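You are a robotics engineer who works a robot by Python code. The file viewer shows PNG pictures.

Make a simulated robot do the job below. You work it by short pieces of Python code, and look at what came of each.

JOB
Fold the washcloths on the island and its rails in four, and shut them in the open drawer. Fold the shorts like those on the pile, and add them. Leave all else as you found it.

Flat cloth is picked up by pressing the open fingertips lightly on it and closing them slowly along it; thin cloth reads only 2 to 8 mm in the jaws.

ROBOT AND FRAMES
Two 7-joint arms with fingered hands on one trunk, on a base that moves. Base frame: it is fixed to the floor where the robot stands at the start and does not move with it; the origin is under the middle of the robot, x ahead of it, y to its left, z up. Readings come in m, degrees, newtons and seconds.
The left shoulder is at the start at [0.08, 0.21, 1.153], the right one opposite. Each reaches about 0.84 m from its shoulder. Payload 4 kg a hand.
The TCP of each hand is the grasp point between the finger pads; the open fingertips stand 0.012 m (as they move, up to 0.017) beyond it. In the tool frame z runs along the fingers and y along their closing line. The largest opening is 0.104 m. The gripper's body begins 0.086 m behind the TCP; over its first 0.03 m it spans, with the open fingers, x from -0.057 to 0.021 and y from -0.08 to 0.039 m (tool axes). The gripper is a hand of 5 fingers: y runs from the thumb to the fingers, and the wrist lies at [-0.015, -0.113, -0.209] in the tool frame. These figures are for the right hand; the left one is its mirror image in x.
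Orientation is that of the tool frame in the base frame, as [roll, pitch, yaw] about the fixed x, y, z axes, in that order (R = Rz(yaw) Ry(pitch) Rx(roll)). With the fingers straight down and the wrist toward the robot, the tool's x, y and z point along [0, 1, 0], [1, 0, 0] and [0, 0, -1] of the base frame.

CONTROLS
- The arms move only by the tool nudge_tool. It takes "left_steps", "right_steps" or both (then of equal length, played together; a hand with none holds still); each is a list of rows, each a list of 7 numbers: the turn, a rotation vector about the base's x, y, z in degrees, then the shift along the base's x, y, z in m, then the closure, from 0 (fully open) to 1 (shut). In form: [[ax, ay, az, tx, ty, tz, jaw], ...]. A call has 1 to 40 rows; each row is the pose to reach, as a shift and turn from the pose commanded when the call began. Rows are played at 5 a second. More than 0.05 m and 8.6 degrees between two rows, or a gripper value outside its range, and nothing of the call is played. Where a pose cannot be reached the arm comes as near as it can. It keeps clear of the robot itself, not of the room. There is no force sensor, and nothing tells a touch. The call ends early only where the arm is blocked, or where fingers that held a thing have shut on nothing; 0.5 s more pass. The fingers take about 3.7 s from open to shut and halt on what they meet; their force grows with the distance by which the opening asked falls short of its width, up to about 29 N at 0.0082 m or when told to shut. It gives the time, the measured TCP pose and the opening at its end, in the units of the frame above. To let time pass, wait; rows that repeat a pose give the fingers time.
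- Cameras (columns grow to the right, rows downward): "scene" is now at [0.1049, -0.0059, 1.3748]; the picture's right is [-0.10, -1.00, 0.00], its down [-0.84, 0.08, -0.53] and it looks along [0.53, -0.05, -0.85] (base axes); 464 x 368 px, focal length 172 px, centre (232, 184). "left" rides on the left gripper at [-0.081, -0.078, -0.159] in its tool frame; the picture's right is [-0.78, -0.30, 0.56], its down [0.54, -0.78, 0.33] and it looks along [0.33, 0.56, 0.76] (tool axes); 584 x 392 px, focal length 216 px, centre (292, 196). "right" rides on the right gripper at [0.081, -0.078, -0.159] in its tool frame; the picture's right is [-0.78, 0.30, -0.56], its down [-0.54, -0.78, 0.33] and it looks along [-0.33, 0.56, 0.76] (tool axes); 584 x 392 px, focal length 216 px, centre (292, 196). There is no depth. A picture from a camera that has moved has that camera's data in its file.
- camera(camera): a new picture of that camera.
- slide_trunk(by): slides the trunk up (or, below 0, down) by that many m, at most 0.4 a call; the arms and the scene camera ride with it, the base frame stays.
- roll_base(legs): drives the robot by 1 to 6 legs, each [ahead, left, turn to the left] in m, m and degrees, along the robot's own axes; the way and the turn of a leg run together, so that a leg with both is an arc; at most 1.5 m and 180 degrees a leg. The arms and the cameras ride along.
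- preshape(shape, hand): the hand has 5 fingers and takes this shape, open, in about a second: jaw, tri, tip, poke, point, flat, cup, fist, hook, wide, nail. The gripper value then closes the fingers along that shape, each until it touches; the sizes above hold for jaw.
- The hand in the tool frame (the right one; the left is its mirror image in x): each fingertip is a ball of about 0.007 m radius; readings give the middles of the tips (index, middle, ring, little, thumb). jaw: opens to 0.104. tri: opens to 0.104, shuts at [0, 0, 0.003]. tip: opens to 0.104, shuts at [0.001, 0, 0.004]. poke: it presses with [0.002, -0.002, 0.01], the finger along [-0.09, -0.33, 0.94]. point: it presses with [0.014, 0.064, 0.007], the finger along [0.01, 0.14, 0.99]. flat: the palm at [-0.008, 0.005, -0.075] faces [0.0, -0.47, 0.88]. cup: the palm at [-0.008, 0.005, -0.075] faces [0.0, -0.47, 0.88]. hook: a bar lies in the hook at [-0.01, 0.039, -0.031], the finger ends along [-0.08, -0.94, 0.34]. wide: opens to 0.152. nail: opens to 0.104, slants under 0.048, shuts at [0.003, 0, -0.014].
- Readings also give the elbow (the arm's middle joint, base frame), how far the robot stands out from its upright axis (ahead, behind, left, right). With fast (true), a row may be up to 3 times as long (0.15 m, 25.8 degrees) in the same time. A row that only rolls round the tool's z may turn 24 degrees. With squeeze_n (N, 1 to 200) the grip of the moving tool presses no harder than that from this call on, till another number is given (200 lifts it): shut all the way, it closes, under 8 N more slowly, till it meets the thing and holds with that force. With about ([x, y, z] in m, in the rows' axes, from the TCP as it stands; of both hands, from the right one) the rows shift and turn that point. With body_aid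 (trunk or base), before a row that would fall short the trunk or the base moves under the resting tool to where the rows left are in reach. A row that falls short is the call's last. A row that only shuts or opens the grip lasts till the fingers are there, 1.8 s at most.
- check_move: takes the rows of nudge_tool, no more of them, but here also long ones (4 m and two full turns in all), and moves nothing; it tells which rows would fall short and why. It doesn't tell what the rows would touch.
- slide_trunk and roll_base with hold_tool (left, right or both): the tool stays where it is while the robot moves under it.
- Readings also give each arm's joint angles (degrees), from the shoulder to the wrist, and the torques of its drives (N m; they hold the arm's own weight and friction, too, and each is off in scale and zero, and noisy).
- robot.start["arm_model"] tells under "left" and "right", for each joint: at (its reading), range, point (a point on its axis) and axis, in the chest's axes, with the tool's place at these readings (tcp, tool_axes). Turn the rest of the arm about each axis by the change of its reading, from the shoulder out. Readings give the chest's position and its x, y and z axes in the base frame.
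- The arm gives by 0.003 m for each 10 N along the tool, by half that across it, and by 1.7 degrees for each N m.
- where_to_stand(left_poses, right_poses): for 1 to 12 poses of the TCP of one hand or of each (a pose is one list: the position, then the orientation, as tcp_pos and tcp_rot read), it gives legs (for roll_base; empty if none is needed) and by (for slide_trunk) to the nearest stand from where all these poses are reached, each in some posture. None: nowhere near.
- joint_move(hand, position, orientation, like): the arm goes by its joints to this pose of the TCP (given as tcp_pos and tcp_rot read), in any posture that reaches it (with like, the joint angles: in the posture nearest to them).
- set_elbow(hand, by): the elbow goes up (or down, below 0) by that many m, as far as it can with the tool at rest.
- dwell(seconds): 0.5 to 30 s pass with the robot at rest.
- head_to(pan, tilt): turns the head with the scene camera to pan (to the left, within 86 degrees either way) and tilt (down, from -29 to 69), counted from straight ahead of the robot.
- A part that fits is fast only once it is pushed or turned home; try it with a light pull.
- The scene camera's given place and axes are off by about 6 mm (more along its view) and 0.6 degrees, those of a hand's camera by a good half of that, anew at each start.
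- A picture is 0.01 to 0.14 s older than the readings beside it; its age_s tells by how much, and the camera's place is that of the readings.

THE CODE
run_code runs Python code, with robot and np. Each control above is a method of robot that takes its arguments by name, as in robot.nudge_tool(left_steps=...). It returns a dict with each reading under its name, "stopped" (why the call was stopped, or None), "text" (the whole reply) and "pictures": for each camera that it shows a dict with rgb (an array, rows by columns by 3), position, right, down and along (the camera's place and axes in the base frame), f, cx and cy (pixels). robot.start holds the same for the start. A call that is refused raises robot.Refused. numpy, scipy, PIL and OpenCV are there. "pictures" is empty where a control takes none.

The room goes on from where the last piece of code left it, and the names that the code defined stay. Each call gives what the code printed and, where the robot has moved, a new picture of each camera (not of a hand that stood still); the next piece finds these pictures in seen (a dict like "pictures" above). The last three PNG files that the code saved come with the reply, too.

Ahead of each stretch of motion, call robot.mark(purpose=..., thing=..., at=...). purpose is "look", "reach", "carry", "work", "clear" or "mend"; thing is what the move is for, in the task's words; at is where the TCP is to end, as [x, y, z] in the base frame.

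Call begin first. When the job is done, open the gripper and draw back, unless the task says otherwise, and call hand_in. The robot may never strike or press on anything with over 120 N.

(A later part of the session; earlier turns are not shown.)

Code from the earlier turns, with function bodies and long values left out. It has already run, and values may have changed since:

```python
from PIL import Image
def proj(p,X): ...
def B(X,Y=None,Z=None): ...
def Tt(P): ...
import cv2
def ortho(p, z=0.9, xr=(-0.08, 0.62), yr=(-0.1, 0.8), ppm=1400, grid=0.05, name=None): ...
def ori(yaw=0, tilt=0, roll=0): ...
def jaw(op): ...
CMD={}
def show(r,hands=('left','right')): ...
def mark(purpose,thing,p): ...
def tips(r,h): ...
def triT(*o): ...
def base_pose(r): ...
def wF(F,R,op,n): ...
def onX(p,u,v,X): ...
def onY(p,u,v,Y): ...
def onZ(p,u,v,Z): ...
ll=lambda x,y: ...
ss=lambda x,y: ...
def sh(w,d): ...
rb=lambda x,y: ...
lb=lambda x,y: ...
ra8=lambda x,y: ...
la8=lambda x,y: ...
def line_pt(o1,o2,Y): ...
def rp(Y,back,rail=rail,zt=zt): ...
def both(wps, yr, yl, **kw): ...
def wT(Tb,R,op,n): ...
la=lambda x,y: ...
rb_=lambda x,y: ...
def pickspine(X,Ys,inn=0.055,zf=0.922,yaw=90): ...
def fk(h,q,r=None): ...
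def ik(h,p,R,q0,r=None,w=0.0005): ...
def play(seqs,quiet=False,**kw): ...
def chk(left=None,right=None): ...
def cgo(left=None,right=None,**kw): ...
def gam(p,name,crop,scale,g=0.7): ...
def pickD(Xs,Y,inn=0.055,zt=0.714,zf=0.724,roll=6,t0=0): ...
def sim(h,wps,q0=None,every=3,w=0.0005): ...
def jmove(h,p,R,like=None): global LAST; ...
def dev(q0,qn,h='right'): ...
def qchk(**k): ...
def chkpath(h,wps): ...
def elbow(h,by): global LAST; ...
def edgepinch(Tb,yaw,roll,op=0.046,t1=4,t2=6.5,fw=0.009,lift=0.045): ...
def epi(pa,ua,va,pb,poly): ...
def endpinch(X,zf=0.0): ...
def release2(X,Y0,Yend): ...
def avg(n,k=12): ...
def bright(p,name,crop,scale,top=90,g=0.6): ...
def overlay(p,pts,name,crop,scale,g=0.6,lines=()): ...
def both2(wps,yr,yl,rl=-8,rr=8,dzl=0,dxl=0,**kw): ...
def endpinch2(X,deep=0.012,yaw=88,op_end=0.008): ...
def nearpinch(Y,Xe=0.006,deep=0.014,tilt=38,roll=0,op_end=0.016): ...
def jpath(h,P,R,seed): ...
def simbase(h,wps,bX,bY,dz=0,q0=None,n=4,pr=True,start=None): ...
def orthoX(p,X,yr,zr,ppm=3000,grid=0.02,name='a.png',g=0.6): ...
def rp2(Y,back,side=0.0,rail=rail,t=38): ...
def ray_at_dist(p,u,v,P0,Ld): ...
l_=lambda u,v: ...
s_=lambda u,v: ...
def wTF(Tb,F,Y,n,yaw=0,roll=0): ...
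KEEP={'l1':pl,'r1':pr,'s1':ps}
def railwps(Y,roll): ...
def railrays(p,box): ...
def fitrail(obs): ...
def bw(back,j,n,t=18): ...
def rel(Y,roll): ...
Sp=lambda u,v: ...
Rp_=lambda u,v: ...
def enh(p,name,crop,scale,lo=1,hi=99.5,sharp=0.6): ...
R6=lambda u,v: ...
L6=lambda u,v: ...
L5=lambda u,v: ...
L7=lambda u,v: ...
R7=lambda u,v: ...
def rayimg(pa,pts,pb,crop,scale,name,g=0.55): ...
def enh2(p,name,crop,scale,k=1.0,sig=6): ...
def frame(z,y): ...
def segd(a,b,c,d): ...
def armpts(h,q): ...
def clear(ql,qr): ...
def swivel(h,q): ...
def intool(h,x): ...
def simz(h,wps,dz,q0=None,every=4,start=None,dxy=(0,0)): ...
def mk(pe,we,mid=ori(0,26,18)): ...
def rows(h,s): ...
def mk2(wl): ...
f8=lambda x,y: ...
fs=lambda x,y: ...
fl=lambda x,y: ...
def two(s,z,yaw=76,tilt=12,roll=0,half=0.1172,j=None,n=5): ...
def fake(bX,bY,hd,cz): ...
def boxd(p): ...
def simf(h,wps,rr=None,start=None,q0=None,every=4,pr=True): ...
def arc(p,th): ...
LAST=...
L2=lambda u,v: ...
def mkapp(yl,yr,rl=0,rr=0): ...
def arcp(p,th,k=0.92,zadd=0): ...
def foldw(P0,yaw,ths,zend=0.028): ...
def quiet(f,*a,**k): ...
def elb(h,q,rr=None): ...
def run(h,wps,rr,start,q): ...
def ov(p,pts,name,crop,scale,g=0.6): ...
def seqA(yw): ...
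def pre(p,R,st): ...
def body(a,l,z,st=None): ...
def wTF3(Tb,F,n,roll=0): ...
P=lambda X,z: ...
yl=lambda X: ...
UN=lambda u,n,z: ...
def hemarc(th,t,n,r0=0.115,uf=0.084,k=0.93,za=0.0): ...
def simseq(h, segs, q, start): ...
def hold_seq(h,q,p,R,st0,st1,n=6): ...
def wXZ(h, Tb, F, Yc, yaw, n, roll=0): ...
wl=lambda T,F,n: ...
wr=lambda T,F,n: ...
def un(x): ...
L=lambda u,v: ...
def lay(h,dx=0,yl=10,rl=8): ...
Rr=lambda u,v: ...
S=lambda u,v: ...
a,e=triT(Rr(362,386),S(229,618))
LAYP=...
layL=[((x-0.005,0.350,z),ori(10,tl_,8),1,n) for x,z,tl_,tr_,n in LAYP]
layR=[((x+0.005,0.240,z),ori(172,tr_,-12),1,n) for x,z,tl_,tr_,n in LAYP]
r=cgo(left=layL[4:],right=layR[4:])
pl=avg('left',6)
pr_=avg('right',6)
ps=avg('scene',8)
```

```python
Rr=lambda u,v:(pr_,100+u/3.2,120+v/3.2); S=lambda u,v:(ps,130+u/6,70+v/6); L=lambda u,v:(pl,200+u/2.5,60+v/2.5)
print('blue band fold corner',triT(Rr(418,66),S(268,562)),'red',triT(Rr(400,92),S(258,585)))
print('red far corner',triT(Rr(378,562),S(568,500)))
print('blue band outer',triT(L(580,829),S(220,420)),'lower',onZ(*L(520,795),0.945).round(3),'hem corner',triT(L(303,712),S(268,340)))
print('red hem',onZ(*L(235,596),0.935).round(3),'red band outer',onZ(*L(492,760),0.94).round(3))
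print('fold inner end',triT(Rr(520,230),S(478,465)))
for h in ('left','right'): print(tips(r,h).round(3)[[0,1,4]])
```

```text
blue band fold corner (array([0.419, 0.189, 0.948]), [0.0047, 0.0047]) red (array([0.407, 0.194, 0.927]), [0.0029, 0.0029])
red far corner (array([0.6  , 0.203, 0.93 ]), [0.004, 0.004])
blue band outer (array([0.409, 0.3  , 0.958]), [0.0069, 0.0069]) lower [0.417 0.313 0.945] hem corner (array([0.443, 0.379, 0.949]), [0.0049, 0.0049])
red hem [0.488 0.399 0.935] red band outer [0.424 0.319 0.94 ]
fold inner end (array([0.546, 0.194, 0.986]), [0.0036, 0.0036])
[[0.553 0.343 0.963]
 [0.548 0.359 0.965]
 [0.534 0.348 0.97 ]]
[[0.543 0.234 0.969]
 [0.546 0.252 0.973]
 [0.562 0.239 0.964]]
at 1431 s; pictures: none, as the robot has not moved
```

```python
tl=tips(r,'left')[4]; fr=tips(r,'right')[:2].mean(0)
s0L=(CMD['left'][0]+[0.006,0,-0.002],CMD['left'][1],1,2); s0R=(CMD['right'][0]+[0.005,0,-0.002],CMD['right'][1],1,2)
tl=tl+[0.006,0,-0.002]; fr=fr+[0.005,0,-0.002]
wL=[s0L,wT(tl+[0.001,0,0],ori(10,-13,8),0.02,3),wT(tl+[0.005,0.001,0.001],ori(10,-8,8),0.036,3),wT((0.562,0.352,0.971),ori(11,-2,8),0.04,3),wT((0.578,0.354,0.972),ori(12,2,8),0.04,3),wT((0.578,0.354,1.0),ori(12,5,8),0.044,3),((0.53,0.36,1.07),ori(16,12,6),jaw(0.06),5)]
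wR=[s0R,wF(fr+[0,0,0.001],ori(172,18,-12),0.022,3),wF(fr+[0.003,-0.001,0.001],ori(172,4,-12),0.042,3),wF((0.566,0.236,0.971),ori(172,-4,-12),0.046,3),wF((0.58,0.232,0.973),ori(172,-6,-12),0.046,3),wF((0.58,0.23,1.0),ori(172,-6,-12),0.05,3),((0.65,0.17,1.08),ori(160,2,-10),jaw(0.06),5)]
ql=simf('left',wL); qr=simf('right',wR); print(clear(ql,qr).min())
mark('clear','shorts',(0.59,0.265,1.075)); r=cgo(left=wL,right=wR); show(r)
pl=avg('left',8); pr_=avg('right',8); ps=avg('scene',10); gam(pl,'l.png',(220,100,584,392),2.6,0.6); gam(pr_,'r.png',(60,100,400,392),2.8,0.7); gam(ps,'s.png',(150,95,260,195),8.7,0.8)
```

```text
3 [0.55 0.35 0.97] [  7.  75. -40.  40.  52. -85. -48.] 0.0 elb(chest) [ 0.36  0.26 -0.09] clr 0.201
7 [0.57 0.35 0.97] [  8.  73. -37.  42.  53. -81. -49.] 0.0 elb(chest) [ 0.35  0.26 -0.1 ] clr 0.19
11 [0.6  0.36 0.97] [  8.  71. -35.  43.  55. -76. -48.] 0.0 elb(chest) [ 0.35  0.26 -0.11] clr 0.181
15 [0.61 0.36 0.99] [  8.  71. -33.  45.  57. -75. -47.] 0.0 elb(chest) [ 0.35  0.26 -0.11] clr 0.18
19 [0.56 0.36 1.05] [ 15.  71. -29.  54.  60. -81. -45.] 0.0 elb(chest) [ 0.34  0.29 -0.11] clr 0.182
21 [0.53 0.36 1.07] [ 19.  70. -26.  57.  62. -83. -44.] 0.0 elb(chest) [ 0.34  0.31 -0.12] clr 0.178
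left min arm-to-island 0.177 row 13 ikerr 0.0
3 [0.56 0.24 0.97] [ 11.  59. -49.  61.  91. -70. -71.] 0.0 elb(chest) [ 0.32 -0.27 -0.16] clr 0.154
7 [0.58 0.24 0.97] [  9.  68. -56.  62.  82. -75. -61.] 0.0 elb(chest) [ 0.35 -0.27 -0.12] clr 0.185
11 [0.6  0.23 0.98] [  9.  72. -59.  63.  79. -80. -58.] 0.0 elb(chest) [ 0.35 -0.27 -0.1 ] clr 0.202
15 [0.61 0.23 1.  ] [ 10.  74. -58.  64.  79. -82. -57.] 0.0 elb(chest) [ 0.36 -0.28 -0.09] clr 0.212
19 [0.64 0.19 1.06] [ 19.  76. -53.  77.  82. -87. -44.] 0.0 elb(chest) [ 0.35 -0.32 -0.08] clr 0.224
21 [0.65 0.17 1.08] [ 23.  75. -51.  83.  83. -88. -38.] 0.0 elb(chest) [ 0.34 -0.34 -0.09] clr 0.226
right min arm-to-island 0.139 row 1 ikerr 0.0
0.22
left T [0.5313 0.3596 1.0703] err mm [ 1.3 -0.4  0.3] rot err [ 0.3 -0.1 -0.1] open 0.0578 q [ 20.  70. -28.  58.  63. -83. -43.] elbow [0.27 0.09 1.08]
right T [0.6522 0.1693 1.0804] err mm [ 2.2 -0.7  0.4] rot err [-0.1 -0.1  0.3] open 0.06 q [ 24.  75. -51.  83.  84. -88. -38.] elbow [ 0.89 -0.09  1.11]
left T [0.5313 0.3596 1.0703] err mm [ 1.3 -0.4  0.3] rot err [ 0.3 -0.1 -0.1] open 0.0578 q [ 20.  70. -28.  58.  63. -83. -43.] elbow [0.27 0.09 1.08]
right T [0.6522 0.1693 1.0804] err mm [ 2.2 -0.7  0.4] rot err [-0.1 -0.1  0.3] open 0.06 q [ 24.  75. -51.  83.  84. -88. -38.] elbow [ 0.89 -0.09  1.11]
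at 1437 s; pictures: scene, right, left, l.png, r.png, s.png
```

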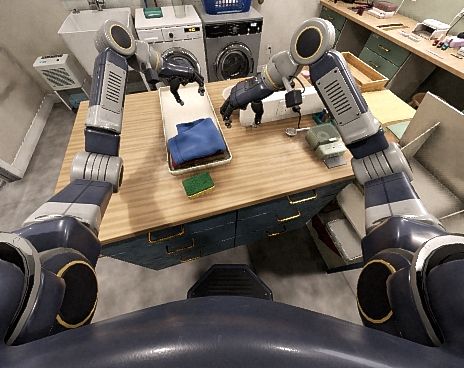

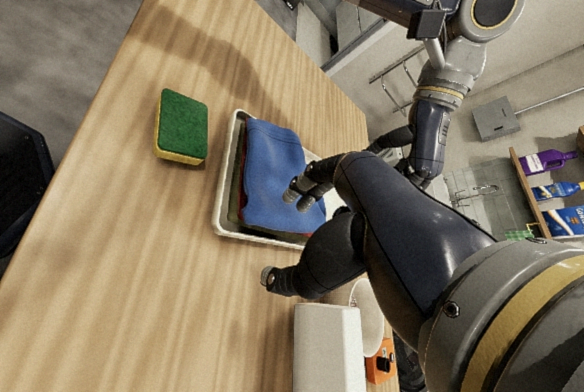

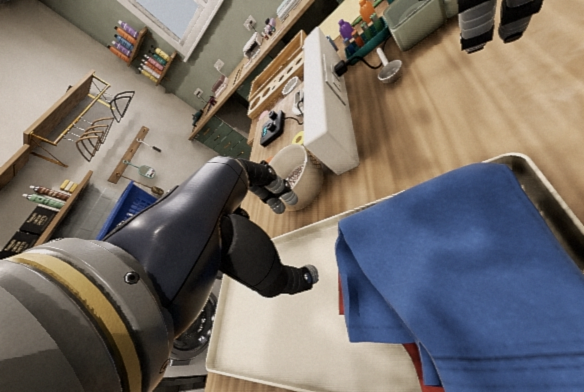

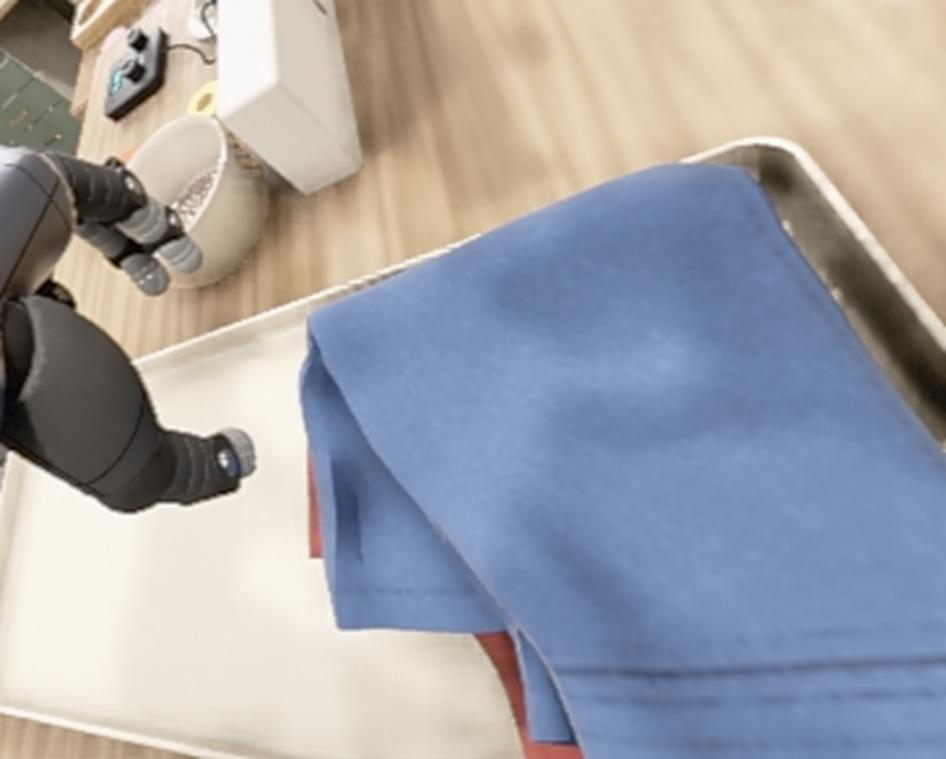

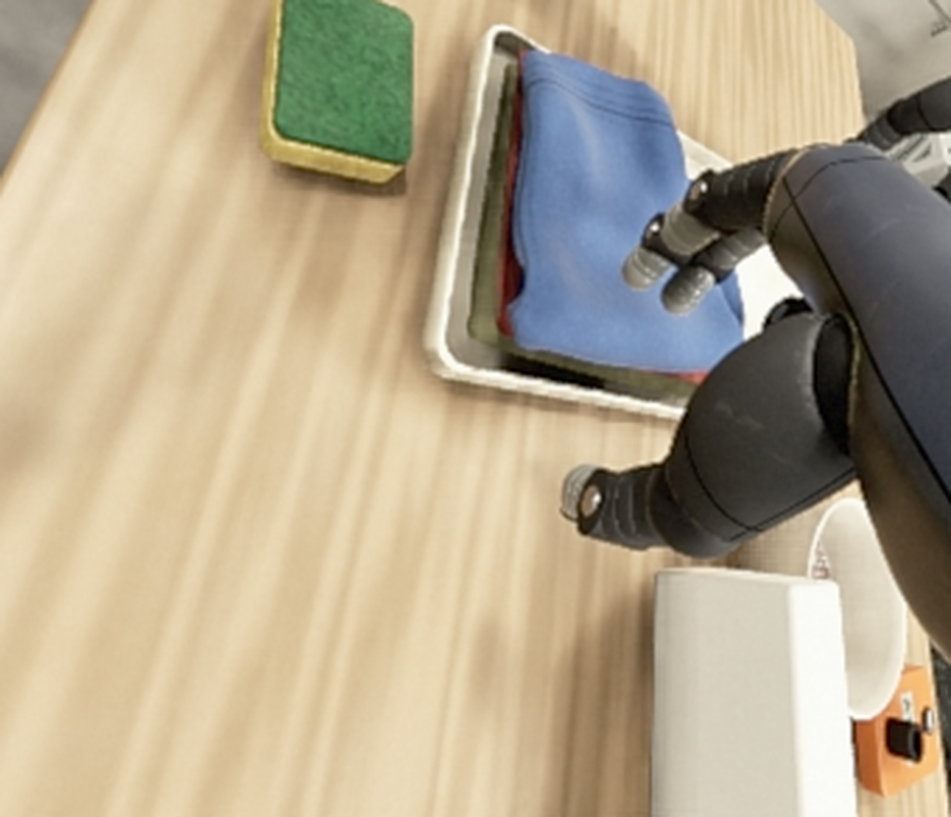

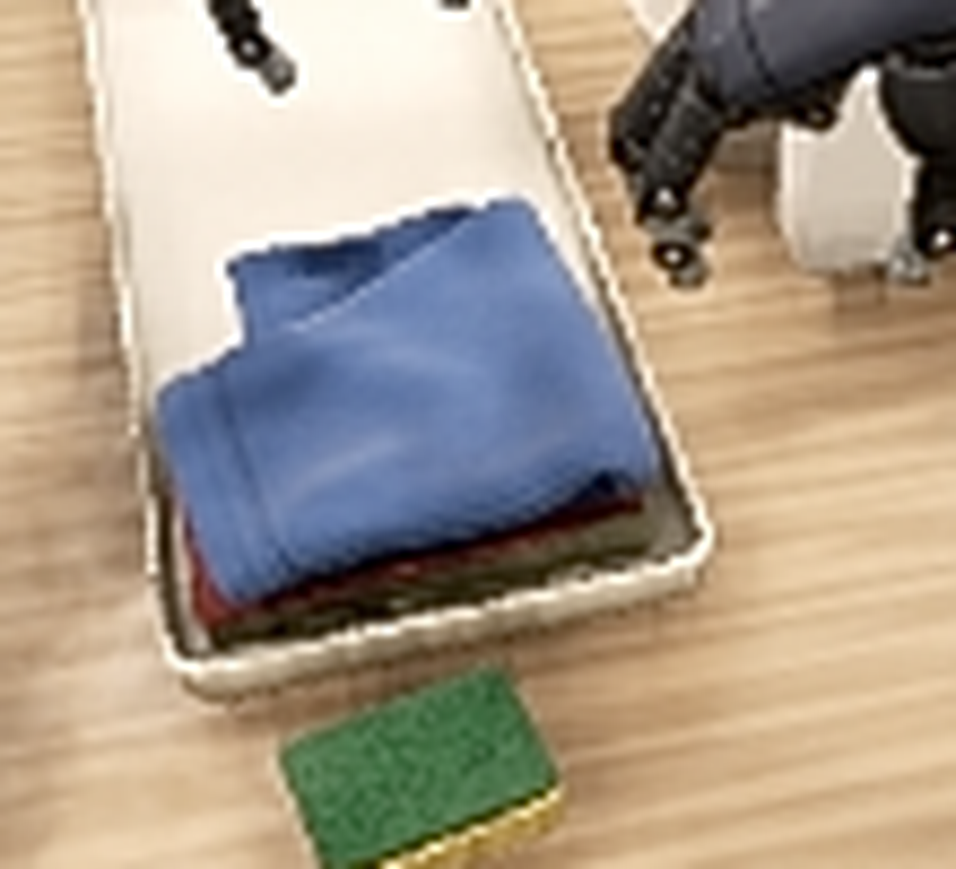

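```python
Rr=lambda u,v:(pr_,60+u/2.8,100+v/2.8); S=lambda u,v:(ps,150+u/8.7,95+v/8.7); L=lambda u,v:(pl,220+u/2.6,100+v/2.6)
print('band fold',triT(Rr(527,52),S(232,600)),'\nband outer',triT(Rr(655,88),S(158,400)),'\nfar inner',triT(Rr(517,345),S(660,465)),triT(L(748,170),S(660,465)),'\nfar outer',triT(L(308,317),S(522,198)),'\nhem',triT(L(338,629),S(226,265)))
print('band seam outer',triT(L(555,668),S(215,368)),triT(L(555,668),Rr(672,125)))
ortho(ps,z=0.955,xr=(0.35,0.68),yr=(0.12,0.46),ppm=2600,name='o.png'); ortho(pl,z=0.955,xr=(0.35,0.68),yr=(0.12,0.46),ppm=2600,name='ol.png'); gam(pr_,'r.png',(200,100,345,255),6,0.6)
```

```text
band fold (array([0.427, 0.184, 0.952]), [0.0034, 0.0034]) 
band outer (array([0.413, 0.274, 0.975]), [0.0052, 0.0052]) 
far inner (array([0.608, 0.203, 0.953]), [0.0056, 0.0056]) (array([0.6  , 0.2  , 0.961]), [0.0042, 0.0042]) 
far outer (array([0.585, 0.369, 0.975]), [0.002, 0.002]) 
hem (array([0.451, 0.374, 0.964]), [0.0049, 0.0049])
band seam outer (array([0.443, 0.297, 0.974]), [0.0065, 0.0065]) (array([0.445, 0.291, 0.977]), [0.0079, 0.0079])
at 1437 s; pictures: o.png, ol.png, r.png
```

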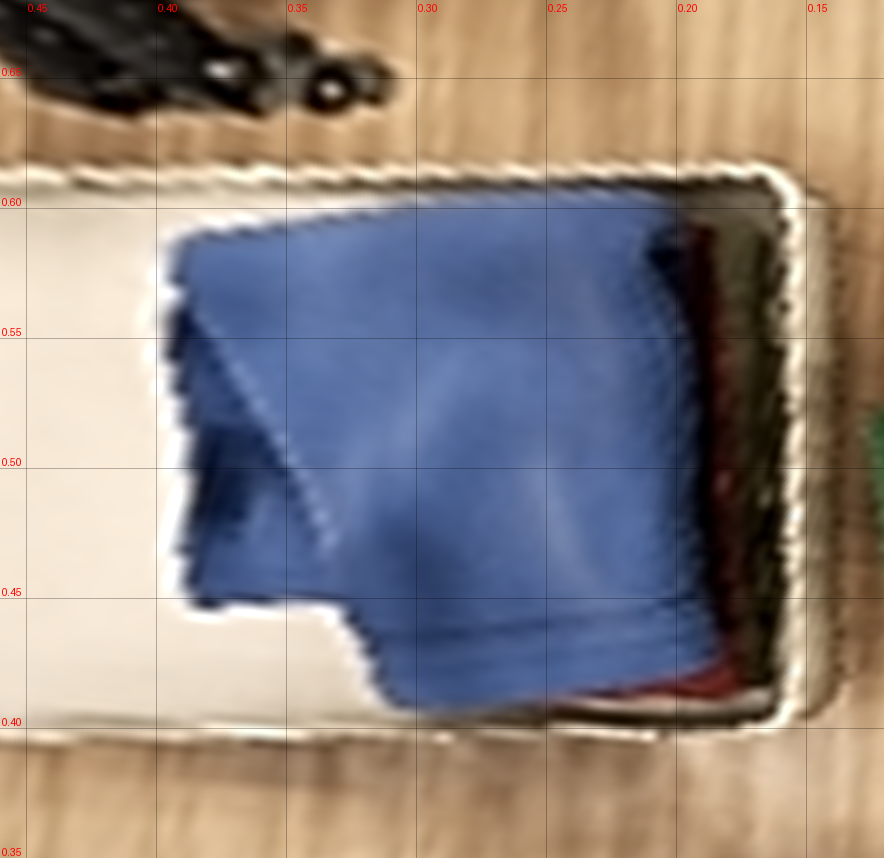

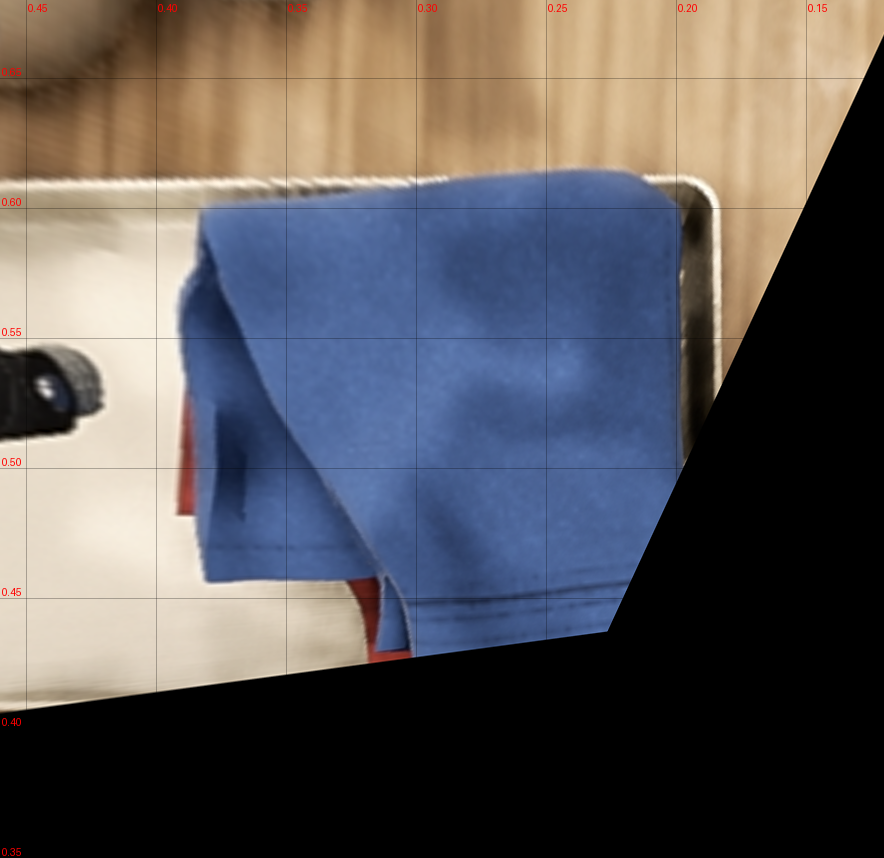

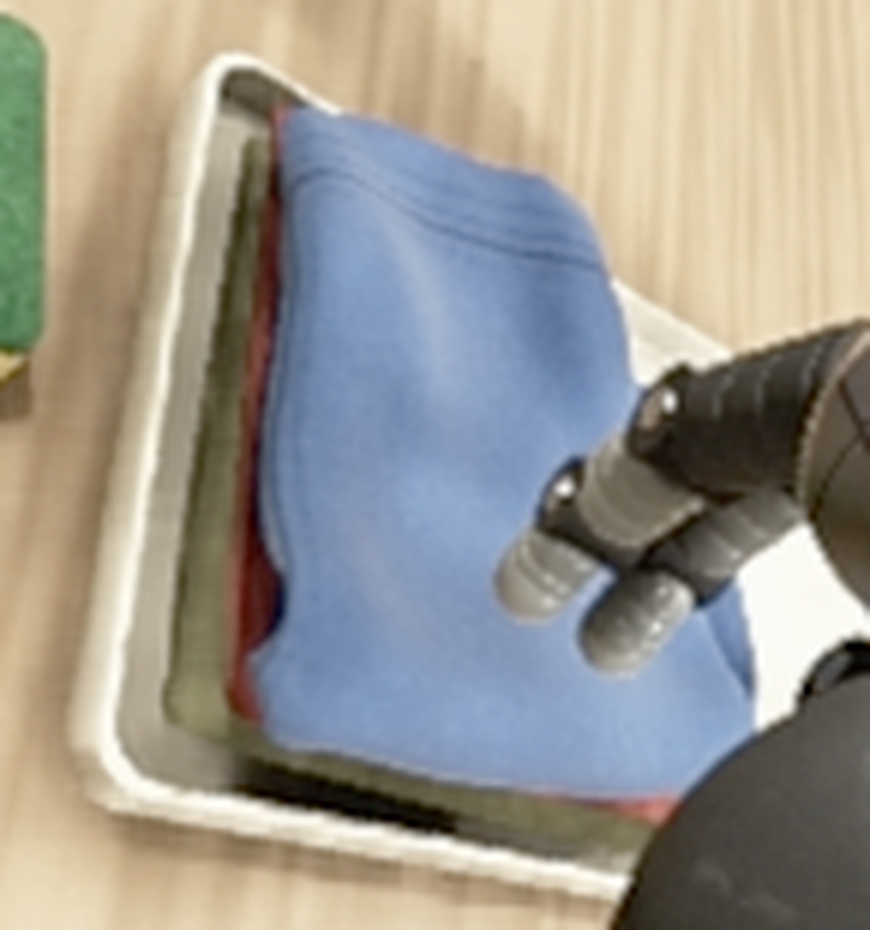

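```python
wL=[((0.45,0.41,1.04),ori(20,24,4),jaw(0.06),5),((0.375,0.44,0.995),ori(22,35,2),jaw(0.06),6)]
wR=[(body(0.46,-0.26,1.13),ori(base_pose(LAST)[2]+45,20,0),jaw(0.07),11)]
simf('left',wL); simf('right',wR); print(wR[0][0])
mark('look','shorts',wL[-1][0]); r=cgo(left=wL,right=wR); show(r)
pl=avg('left',12); gam(pl,'l.png',(260,120,520,330),3.7,0.6); pr_=avg('right',8); gam(pr_,'r.png',(60,60,320,300),3.6,0.7)
```

```text
3 [0.47 0.4  1.05] [ 25.  67. -21.  51.  69. -78. -57.] 0.0 elb(chest) [ 0.32  0.33 -0.13] clr 0.161
7 [0.4  0.43 1.01] [ 30.  66. -15.  36.  77. -78. -74.] 0.0 elb(chest) [ 0.31  0.35 -0.14] clr 0.159
10 [0.38 0.44 1.  ] [ 31.  68. -11.  26.  81. -78. -84.] 0.0 elb(chest) [ 0.31  0.35 -0.13] clr 0.164
left min arm-to-island 0.157 row 5 ikerr 0.0
3 [0.71 0.13 1.1 ] [ 37.  69. -46.  95.  82. -88. -27.] 0.0 elb(chest) [ 0.29 -0.39 -0.12] clr 0.23
7 [0.82 0.07 1.12] [ 55.  64. -37. 102.  88. -94. -25.] 0.0 elb(chest) [ 0.22 -0.43 -0.15] clr 0.275
10 [0.86 0.05 1.13] [ 62.  61. -33. 104.  88. -94. -19.] 0.0 elb(chest) [ 0.19 -0.44 -0.16] clr 0.295
right min arm-to-island 0.222 row 1 ikerr 0.0
[0.8553 0.0463 1.13  ]
left T [0.3768 0.4398 0.9955] err mm [ 1.8 -0.2  0.5] rot err [-0.1  0.1  0.4] open 0.0578 q [ 31.  67. -10.  29.  80. -78. -82.] elbow [0.22 0.07 1.06]
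right T [0.8572 0.0454 1.13  ] err mm [ 1.9 -0.9  0. ] rot err [-0.  -0.1 -0.1] open 0.0717 q [ 63.  61. -34. 104.  89. -94. -19.] elbow [ 0.95 -0.27  1.04]
left T [0.3768 0.4398 0.9955] err mm [ 1.8 -0.2  0.5] rot err [-0.1  0.1  0.4] open 0.0578 q [ 31.  67. -10.  29.  80. -78. -82.] elbow [0.22 0.07 1.06]
right T [0.8572 0.0454 1.13  ] err mm [ 1.9 -0.9  0. ] rot err [-0.  -0.1 -0.1] open 0.0717 q [ 63.  61. -34. 104.  89. -94. -19.] elbow [ 0.95 -0.27  1.04]
at 1439 s; pictures: scene, right, left, l.png, r.png
```

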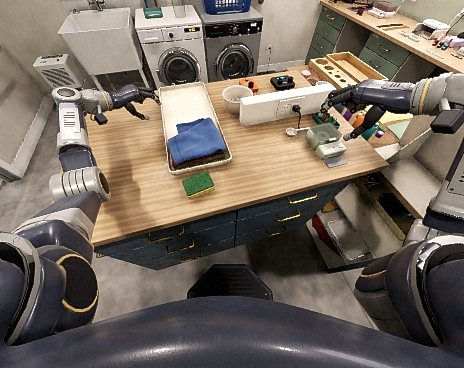

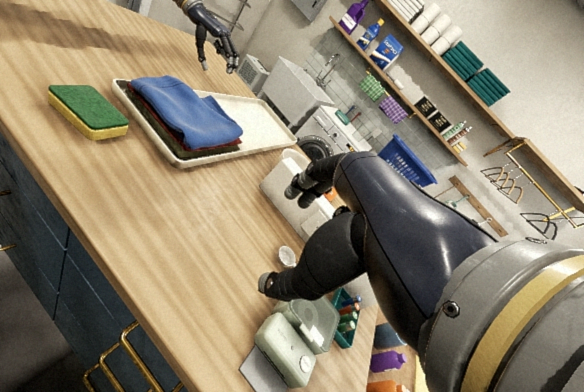

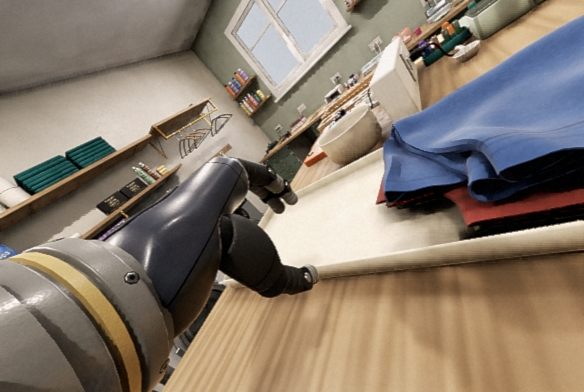

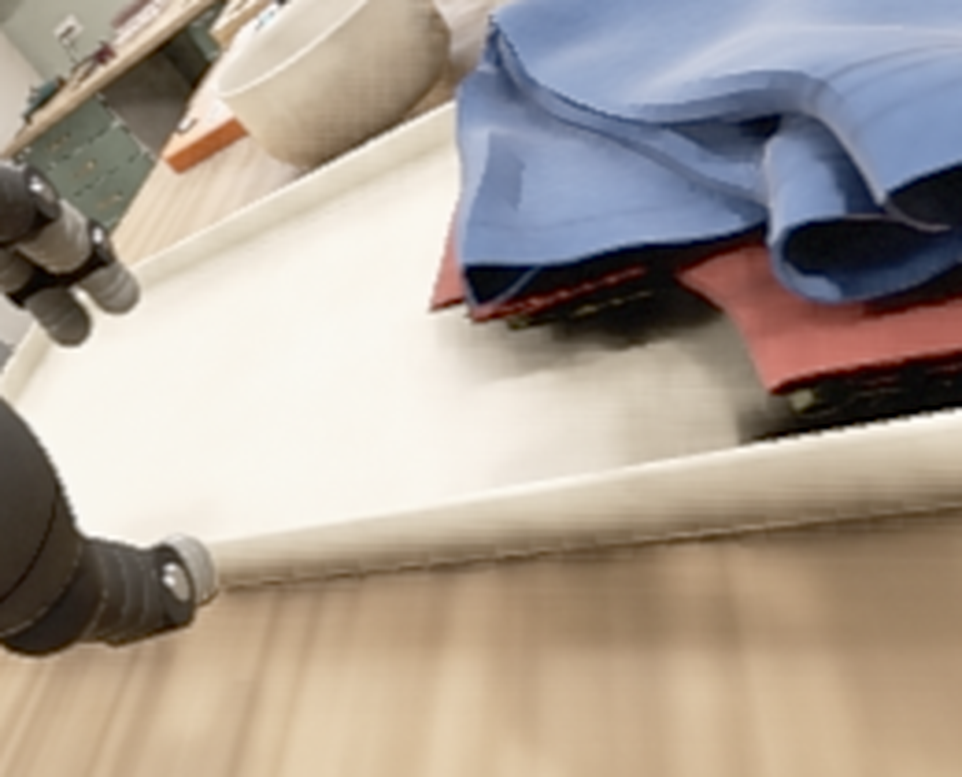

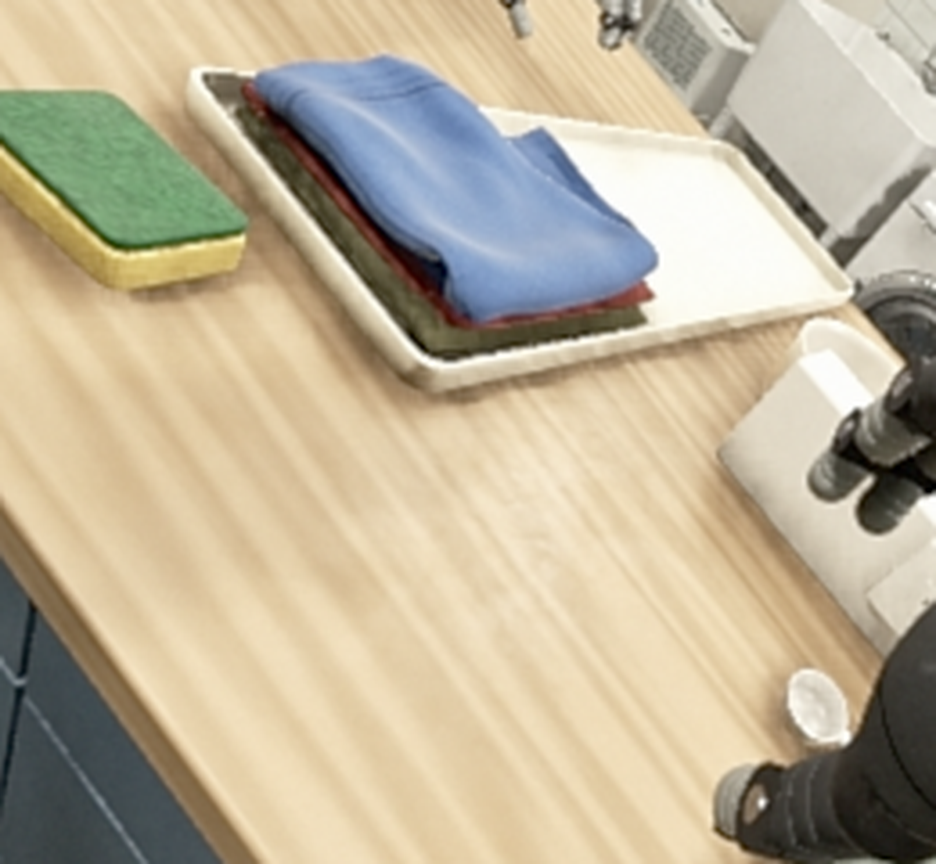

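```python
pl=avg('left',40); gam(pl,'l.png',(365,150,495,235),7.5,0.4); gam(pl,'l2.png',(455,110,584,240),7,0.4)
```

```text
at 1439 s; pictures: l.png, l2.png
```

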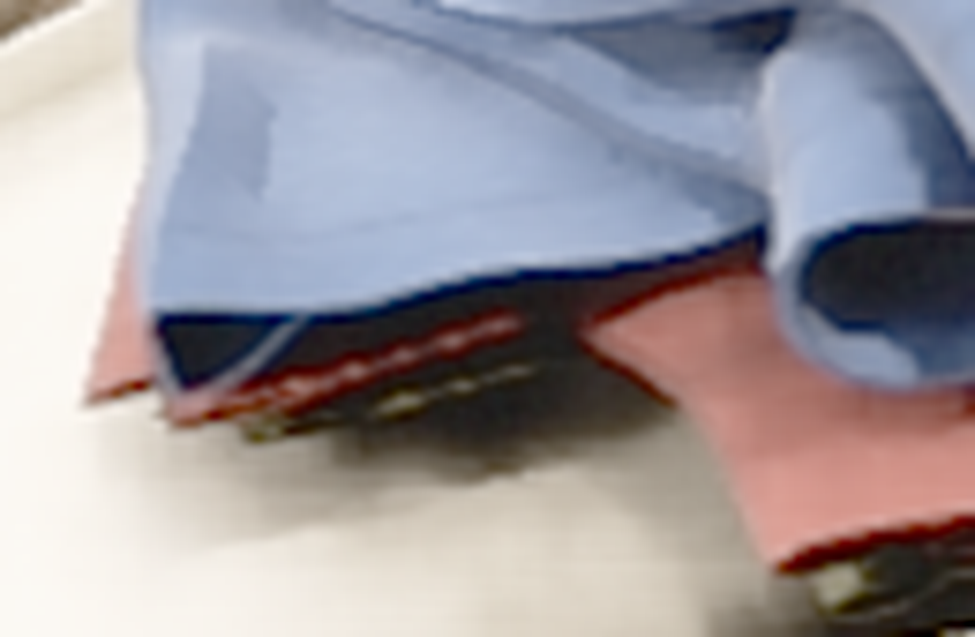

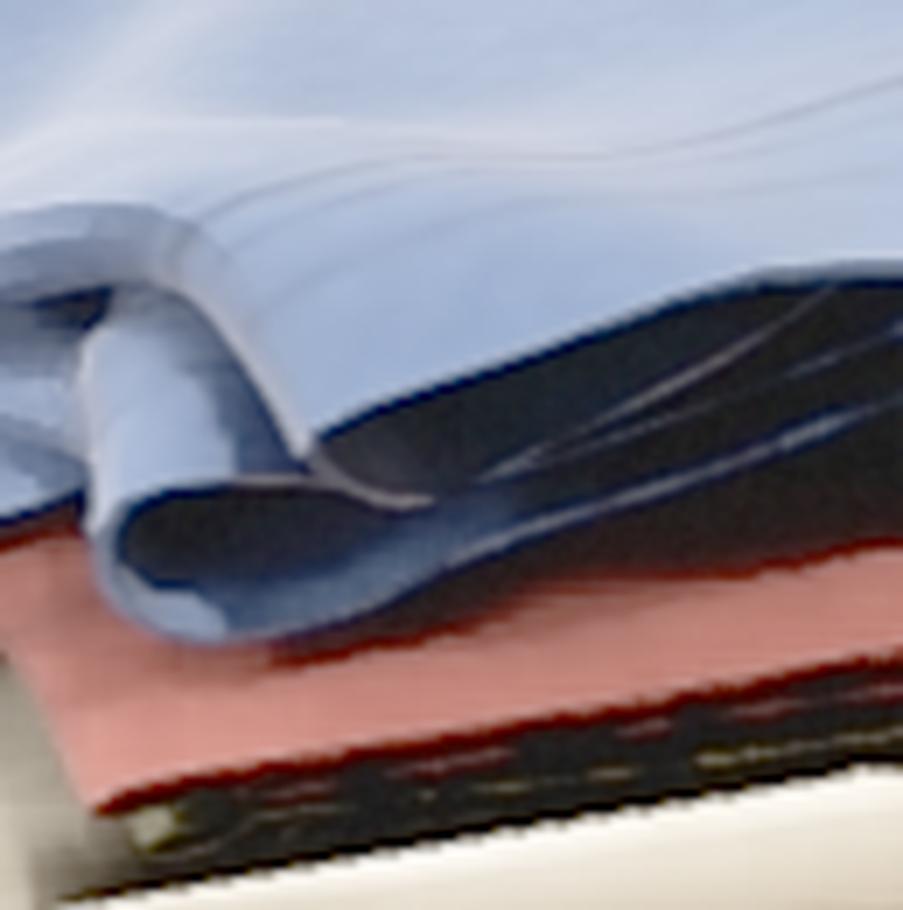

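```python
pl=avg('left',120); a=np.asarray(pl['rgb'])[175:225,375:480]
print(a[15:28,20:50].reshape(-1,3).min(0))
im=np.clip((a-0)/28,0,1)**0.8*255
Image.fromarray(im.astype('uint8')).resize((105*9,50*9),Image.BICUBIC).save('l.png')
print(np.round(a[10:28,30],1))
```

```text
[0. 0. 0.]
[[ 84.9 106.1 151.9]
 [ 85.2 106.9 153. ]
 [ 84.6 106.4 153. ]
 [ 82.7 104.6 151.4]
 [ 88.9 110.1 155.2]
 [ 85.  103.1 141.8]
 [ 32.8  45.1  71.9]
 [  7.3  14.1  29.3]
 [  1.6   4.4  12. ]
 [  0.5   0.8   3.9]
 [  1.5   0.9   2.2]
 [  2.    1.2   1.7]
 [  2.3   1.2   1.3]
 [  3.9   0.5   0.4]
 [  9.2   0.    0. ]
 [ 34.7   6.    2.4]
 [ 70.5  31.2  25.6]
 [ 58.1  22.2  16.9]]
at 1439 s; pictures: l.png
```

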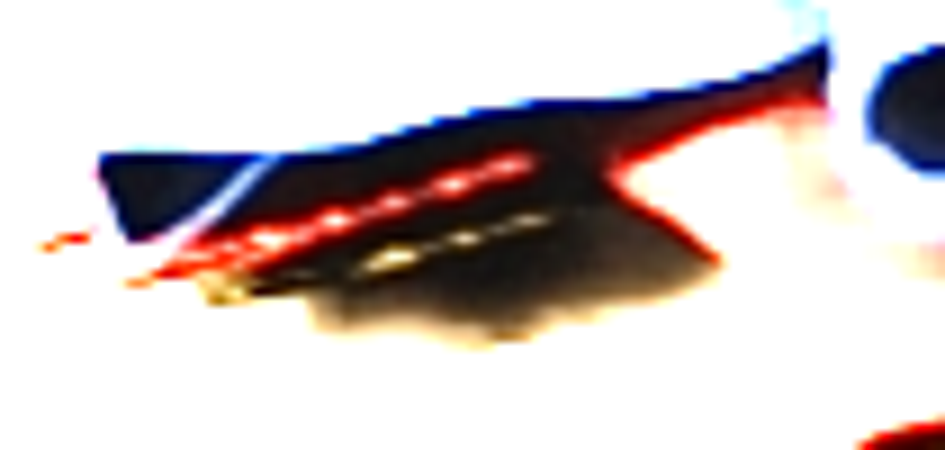

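```python
wL=[((0.362,0.45,0.972),ori(35,54,0),jaw(0.06),7)]
simf('left',wL); mark('look','shorts',wL[-1][0]); r=cgo(left=wL); show(r,('left',)); print(tips(r,'left').round(3))
pl=avg('left',80); print(Tt(pl['position']).round(3)); c=proj(pl,B((0.46,0.36,0.94))); print(c)
crop=(int(c[0]-70),int(c[1]-50),int(c[0]+70),int(c[1]+45)); gam(pl,'l.png',crop,7,0.4)
a=np.asarray(pl['rgb'])[crop[1]:crop[3],crop[0]:crop[2]]; Image.fromarray((np.clip(a/30,0,1)**0.7*255).astype('uint8')).resize((980,665),Image.BICUBIC).save('l2.png')
```

```text
3 [0.37 0.45 0.98] [ 32.  59.  -4.  31.  86. -73. -89.] 0.0 elb(chest) [ 0.29  0.34 -0.17] clr 0.125
6 [0.36 0.45 0.97] [ 31.  54.   1.  32.  92. -70. -95.] 0.0 elb(chest) [ 0.28  0.33 -0.19] clr 0.103
left min arm-to-island 0.103 row 6 ikerr 0.0
left T [0.3634 0.4491 0.9725] err mm [ 1.4 -0.9  0.5] rot err [-0.2 -0.1  0.4] open 0.0578 q [ 30.  53.   1.  35.  91. -70. -93.] elbow [0.24 0.03 1.  ]
left T [0.3634 0.4491 0.9725] err mm [ 1.4 -0.9  0.5] rot err [-0.2 -0.1  0.4] open 0.0578 q [ 30.  53.   1.  35.  91. -70. -93.] elbow [0.24 0.03 1.  ]
[[0.389 0.456 1.   ]
 [0.379 0.47  1.   ]
 [0.309 0.442 0.999]
 [0.298 0.446 1.002]
 [0.347 0.437 0.94 ]]
[0.268 0.282 1.002]
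[450.1358 181.1967]
at 1441 s; pictures: scene, left, l.png, l2.png
```

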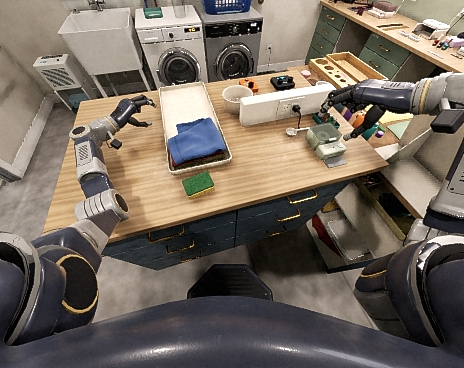

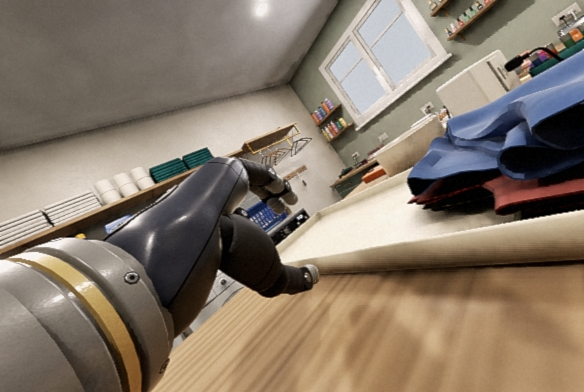

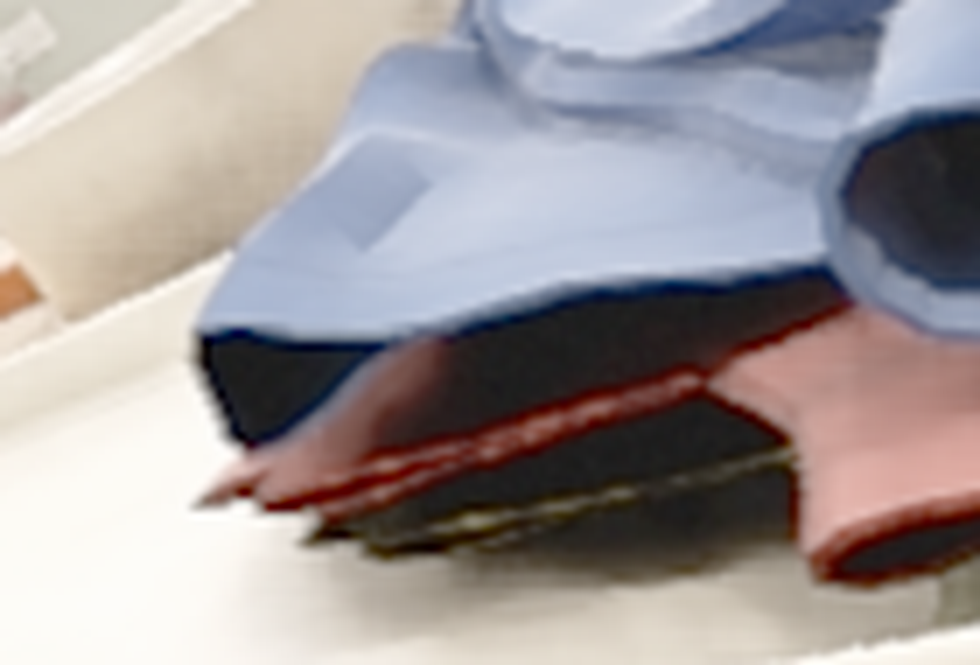

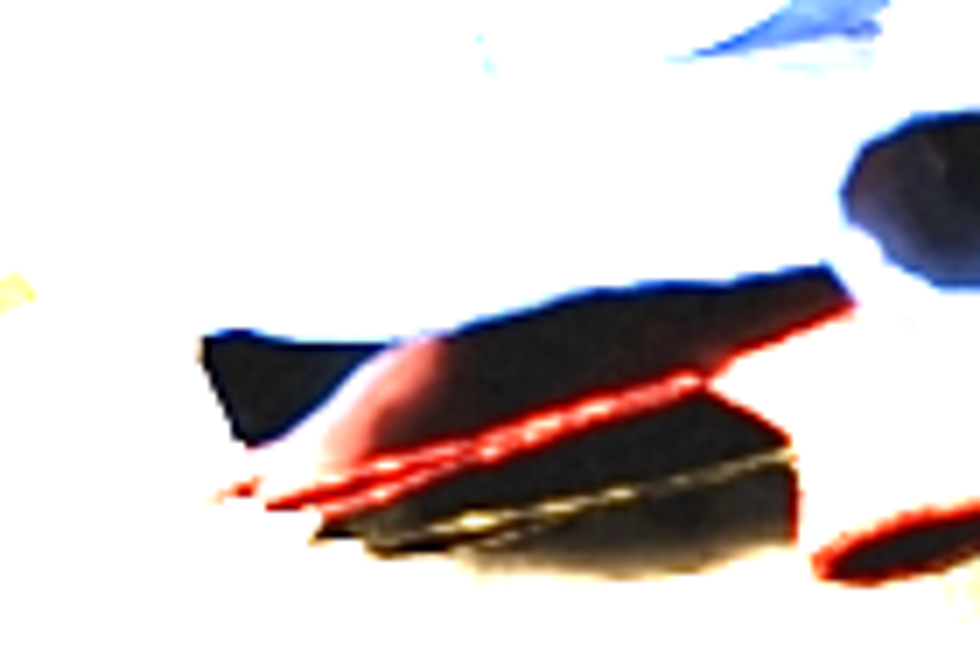

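```python
L=lambda u,v:(pl,crop[0]+u/7,crop[1]+v/7)
for uv in [(265,495),(330,465),(430,345),(380,360),(500,430),(500,325),(600,295),(700,370),(700,290),(830,275),(245,445),(200,335)]:
    print(uv,onZ(*L(*uv),0.93).round(3),onZ(*L(*uv),0.937).round(3))
pl2=avg('left',300); a=np.asarray(pl2['rgb'])[crop[1]:crop[3],crop[0]:crop[2]]
d=cv2.GaussianBlur(a[...,0]-a[...,2],(0,0),0.8); im=np.zeros(a.shape); im[...,0]=np.clip(d/1.5,0,1)*255; im[...,2]=np.clip(-d/1.5,0,1)*255; im[...,1]=np.clip(a[...,1]/40,0,1)*255
Image.fromarray(im.astype('uint8')).resize((980,665),Image.BICUBIC).save('l2.png')
```

```text
(265, 495) [0.465 0.395 0.93 ] [0.446 0.384 0.937]
(330, 465) [0.468 0.387 0.93 ] [0.449 0.377 0.937]
(430, 345) [0.503 0.384 0.93 ] [0.48  0.374 0.937]
(380, 360) [0.505 0.391 0.93 ] [0.482 0.381 0.937]
(500, 430) [0.462 0.365 0.93 ] [0.443 0.357 0.937]
(500, 325) [0.501 0.374 0.93 ] [0.478 0.365 0.937]
(600, 295) [0.498 0.361 0.93 ] [0.476 0.353 0.937]
(700, 370) [0.461 0.345 0.93 ] [0.442 0.339 0.937]
(700, 290) [0.486 0.348 0.93 ] [0.465 0.342 0.937]
(830, 275) [0.477 0.335 0.93 ] [0.456 0.33  0.937]
(245, 445) [0.488 0.407 0.93 ] [0.467 0.394 0.937]
(200, 335) [0.563 0.444 0.93 ] [0.535 0.428 0.937]
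at 1441 s; pictures: l2.png
```

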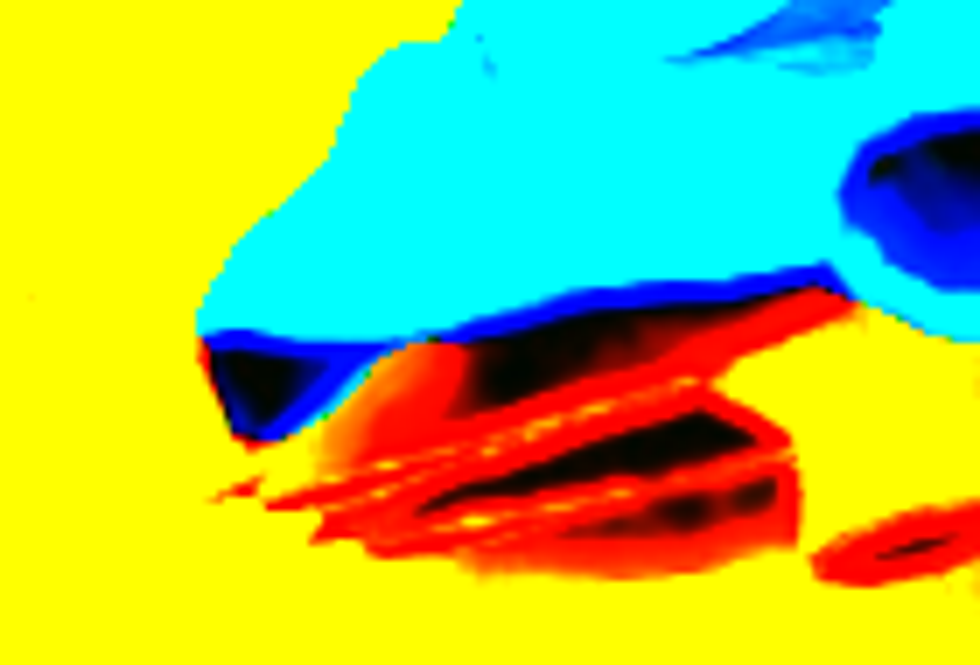

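```python
print(base_pose(LAST)); print(CMD['left'][0] if isinstance(CMD['left'],(list,tuple)) else CMD['left'])
hd=base_pose(LAST)[2]
pe=body(0.46,0.26,1.13); print(pe)
wps=[(np.array([0.35,0.42,1.05]),ori(33,45,0),jaw(0.07),4),(pe,ori(hd-45,20,0),jaw(0.07),10)]
q=simf('left',wps,every=1)
print(chk(wps,None))
p=avg('scene',6); gam(p,'sc.png',(0,0,464,368),2.5,0.8)
```

```text
[ 0.4773 -0.3229 73.8   ]
[0.362 0.45  0.972]
[0.356  0.1913 1.13  ]
0 [0.36 0.45 0.98] [ 31.  54.  -0.  35.  89. -71. -90.] 0.0 elb(chest) [ 0.28  0.33 -0.19] clr 0.105
1 [0.36 0.44 1.  ] [ 33.  55.  -2.  41.  86. -72. -83.] 0.0 elb(chest) [ 0.27  0.33 -0.19] clr 0.106
2 [0.35 0.43 1.03] [ 34.  55.  -4.  47.  83. -73. -76.] 0.0 elb(chest) [ 0.27  0.34 -0.19] clr 0.108
3 [0.35 0.42 1.05] [ 35.  56.  -5.  52.  81. -75. -70.] 0.0 elb(chest) [ 0.27  0.35 -0.18] clr 0.11
4 [0.35 0.41 1.06] [ 36.  55.  -7.  57.  79. -77. -64.] 0.0 elb(chest) [ 0.27  0.35 -0.19] clr 0.109
5 [0.35 0.38 1.07] [ 37.  54.  -8.  64.  77. -80. -58.] 0.0 elb(chest) [ 0.26  0.35 -0.19] clr 0.104
6 [0.35 0.36 1.09] [ 39.  53.  -9.  72.  75. -83. -52.] 0.0 elb(chest) [ 0.25  0.35 -0.2 ] clr 0.098
7 [0.35 0.32 1.1 ] [ 41.  51. -10.  80.  74. -87. -46.] 0.0 elb(chest) [ 0.24  0.36 -0.2 ] clr 0.093
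8 [0.35 0.29 1.11] [ 42.  51. -11.  87.  73. -92. -40.] 0.0 elb(chest) [ 0.24  0.36 -0.2 ] clr 0.09
9 [0.35 0.26 1.11] [ 44.  50. -11.  93.  74. -96. -35.] 0.0 elb(chest) [ 0.23  0.36 -0.21] clr 0.089
10 [0.35 0.23 1.12] [  45.   51.  -11.   99.   74. -100.  -30.] 0.0 elb(chest) [ 0.23  0.37 -0.2 ] clr 0.09
11 [0.36 0.21 1.13] [  46.   52.  -12.  102.   75. -104.  -26.] 0.0 elb(chest) [ 0.23  0.37 -0.2 ] clr 0.094
12 [0.36 0.2  1.13] [  46.   53.  -12.  104.   76. -107.  -23.] 0.0 elb(chest) [ 0.23  0.38 -0.2 ] clr 0.099
13 [0.36 0.19 1.13] [  46.   55.  -13.  104.   76. -109.  -21.] 0.0 elb(chest) [ 0.24  0.38 -0.19] clr 0.106
left min arm-to-island 0.089 row 9 ikerr 0.0
True
at 1441 s; pictures: scene, sc.png
```

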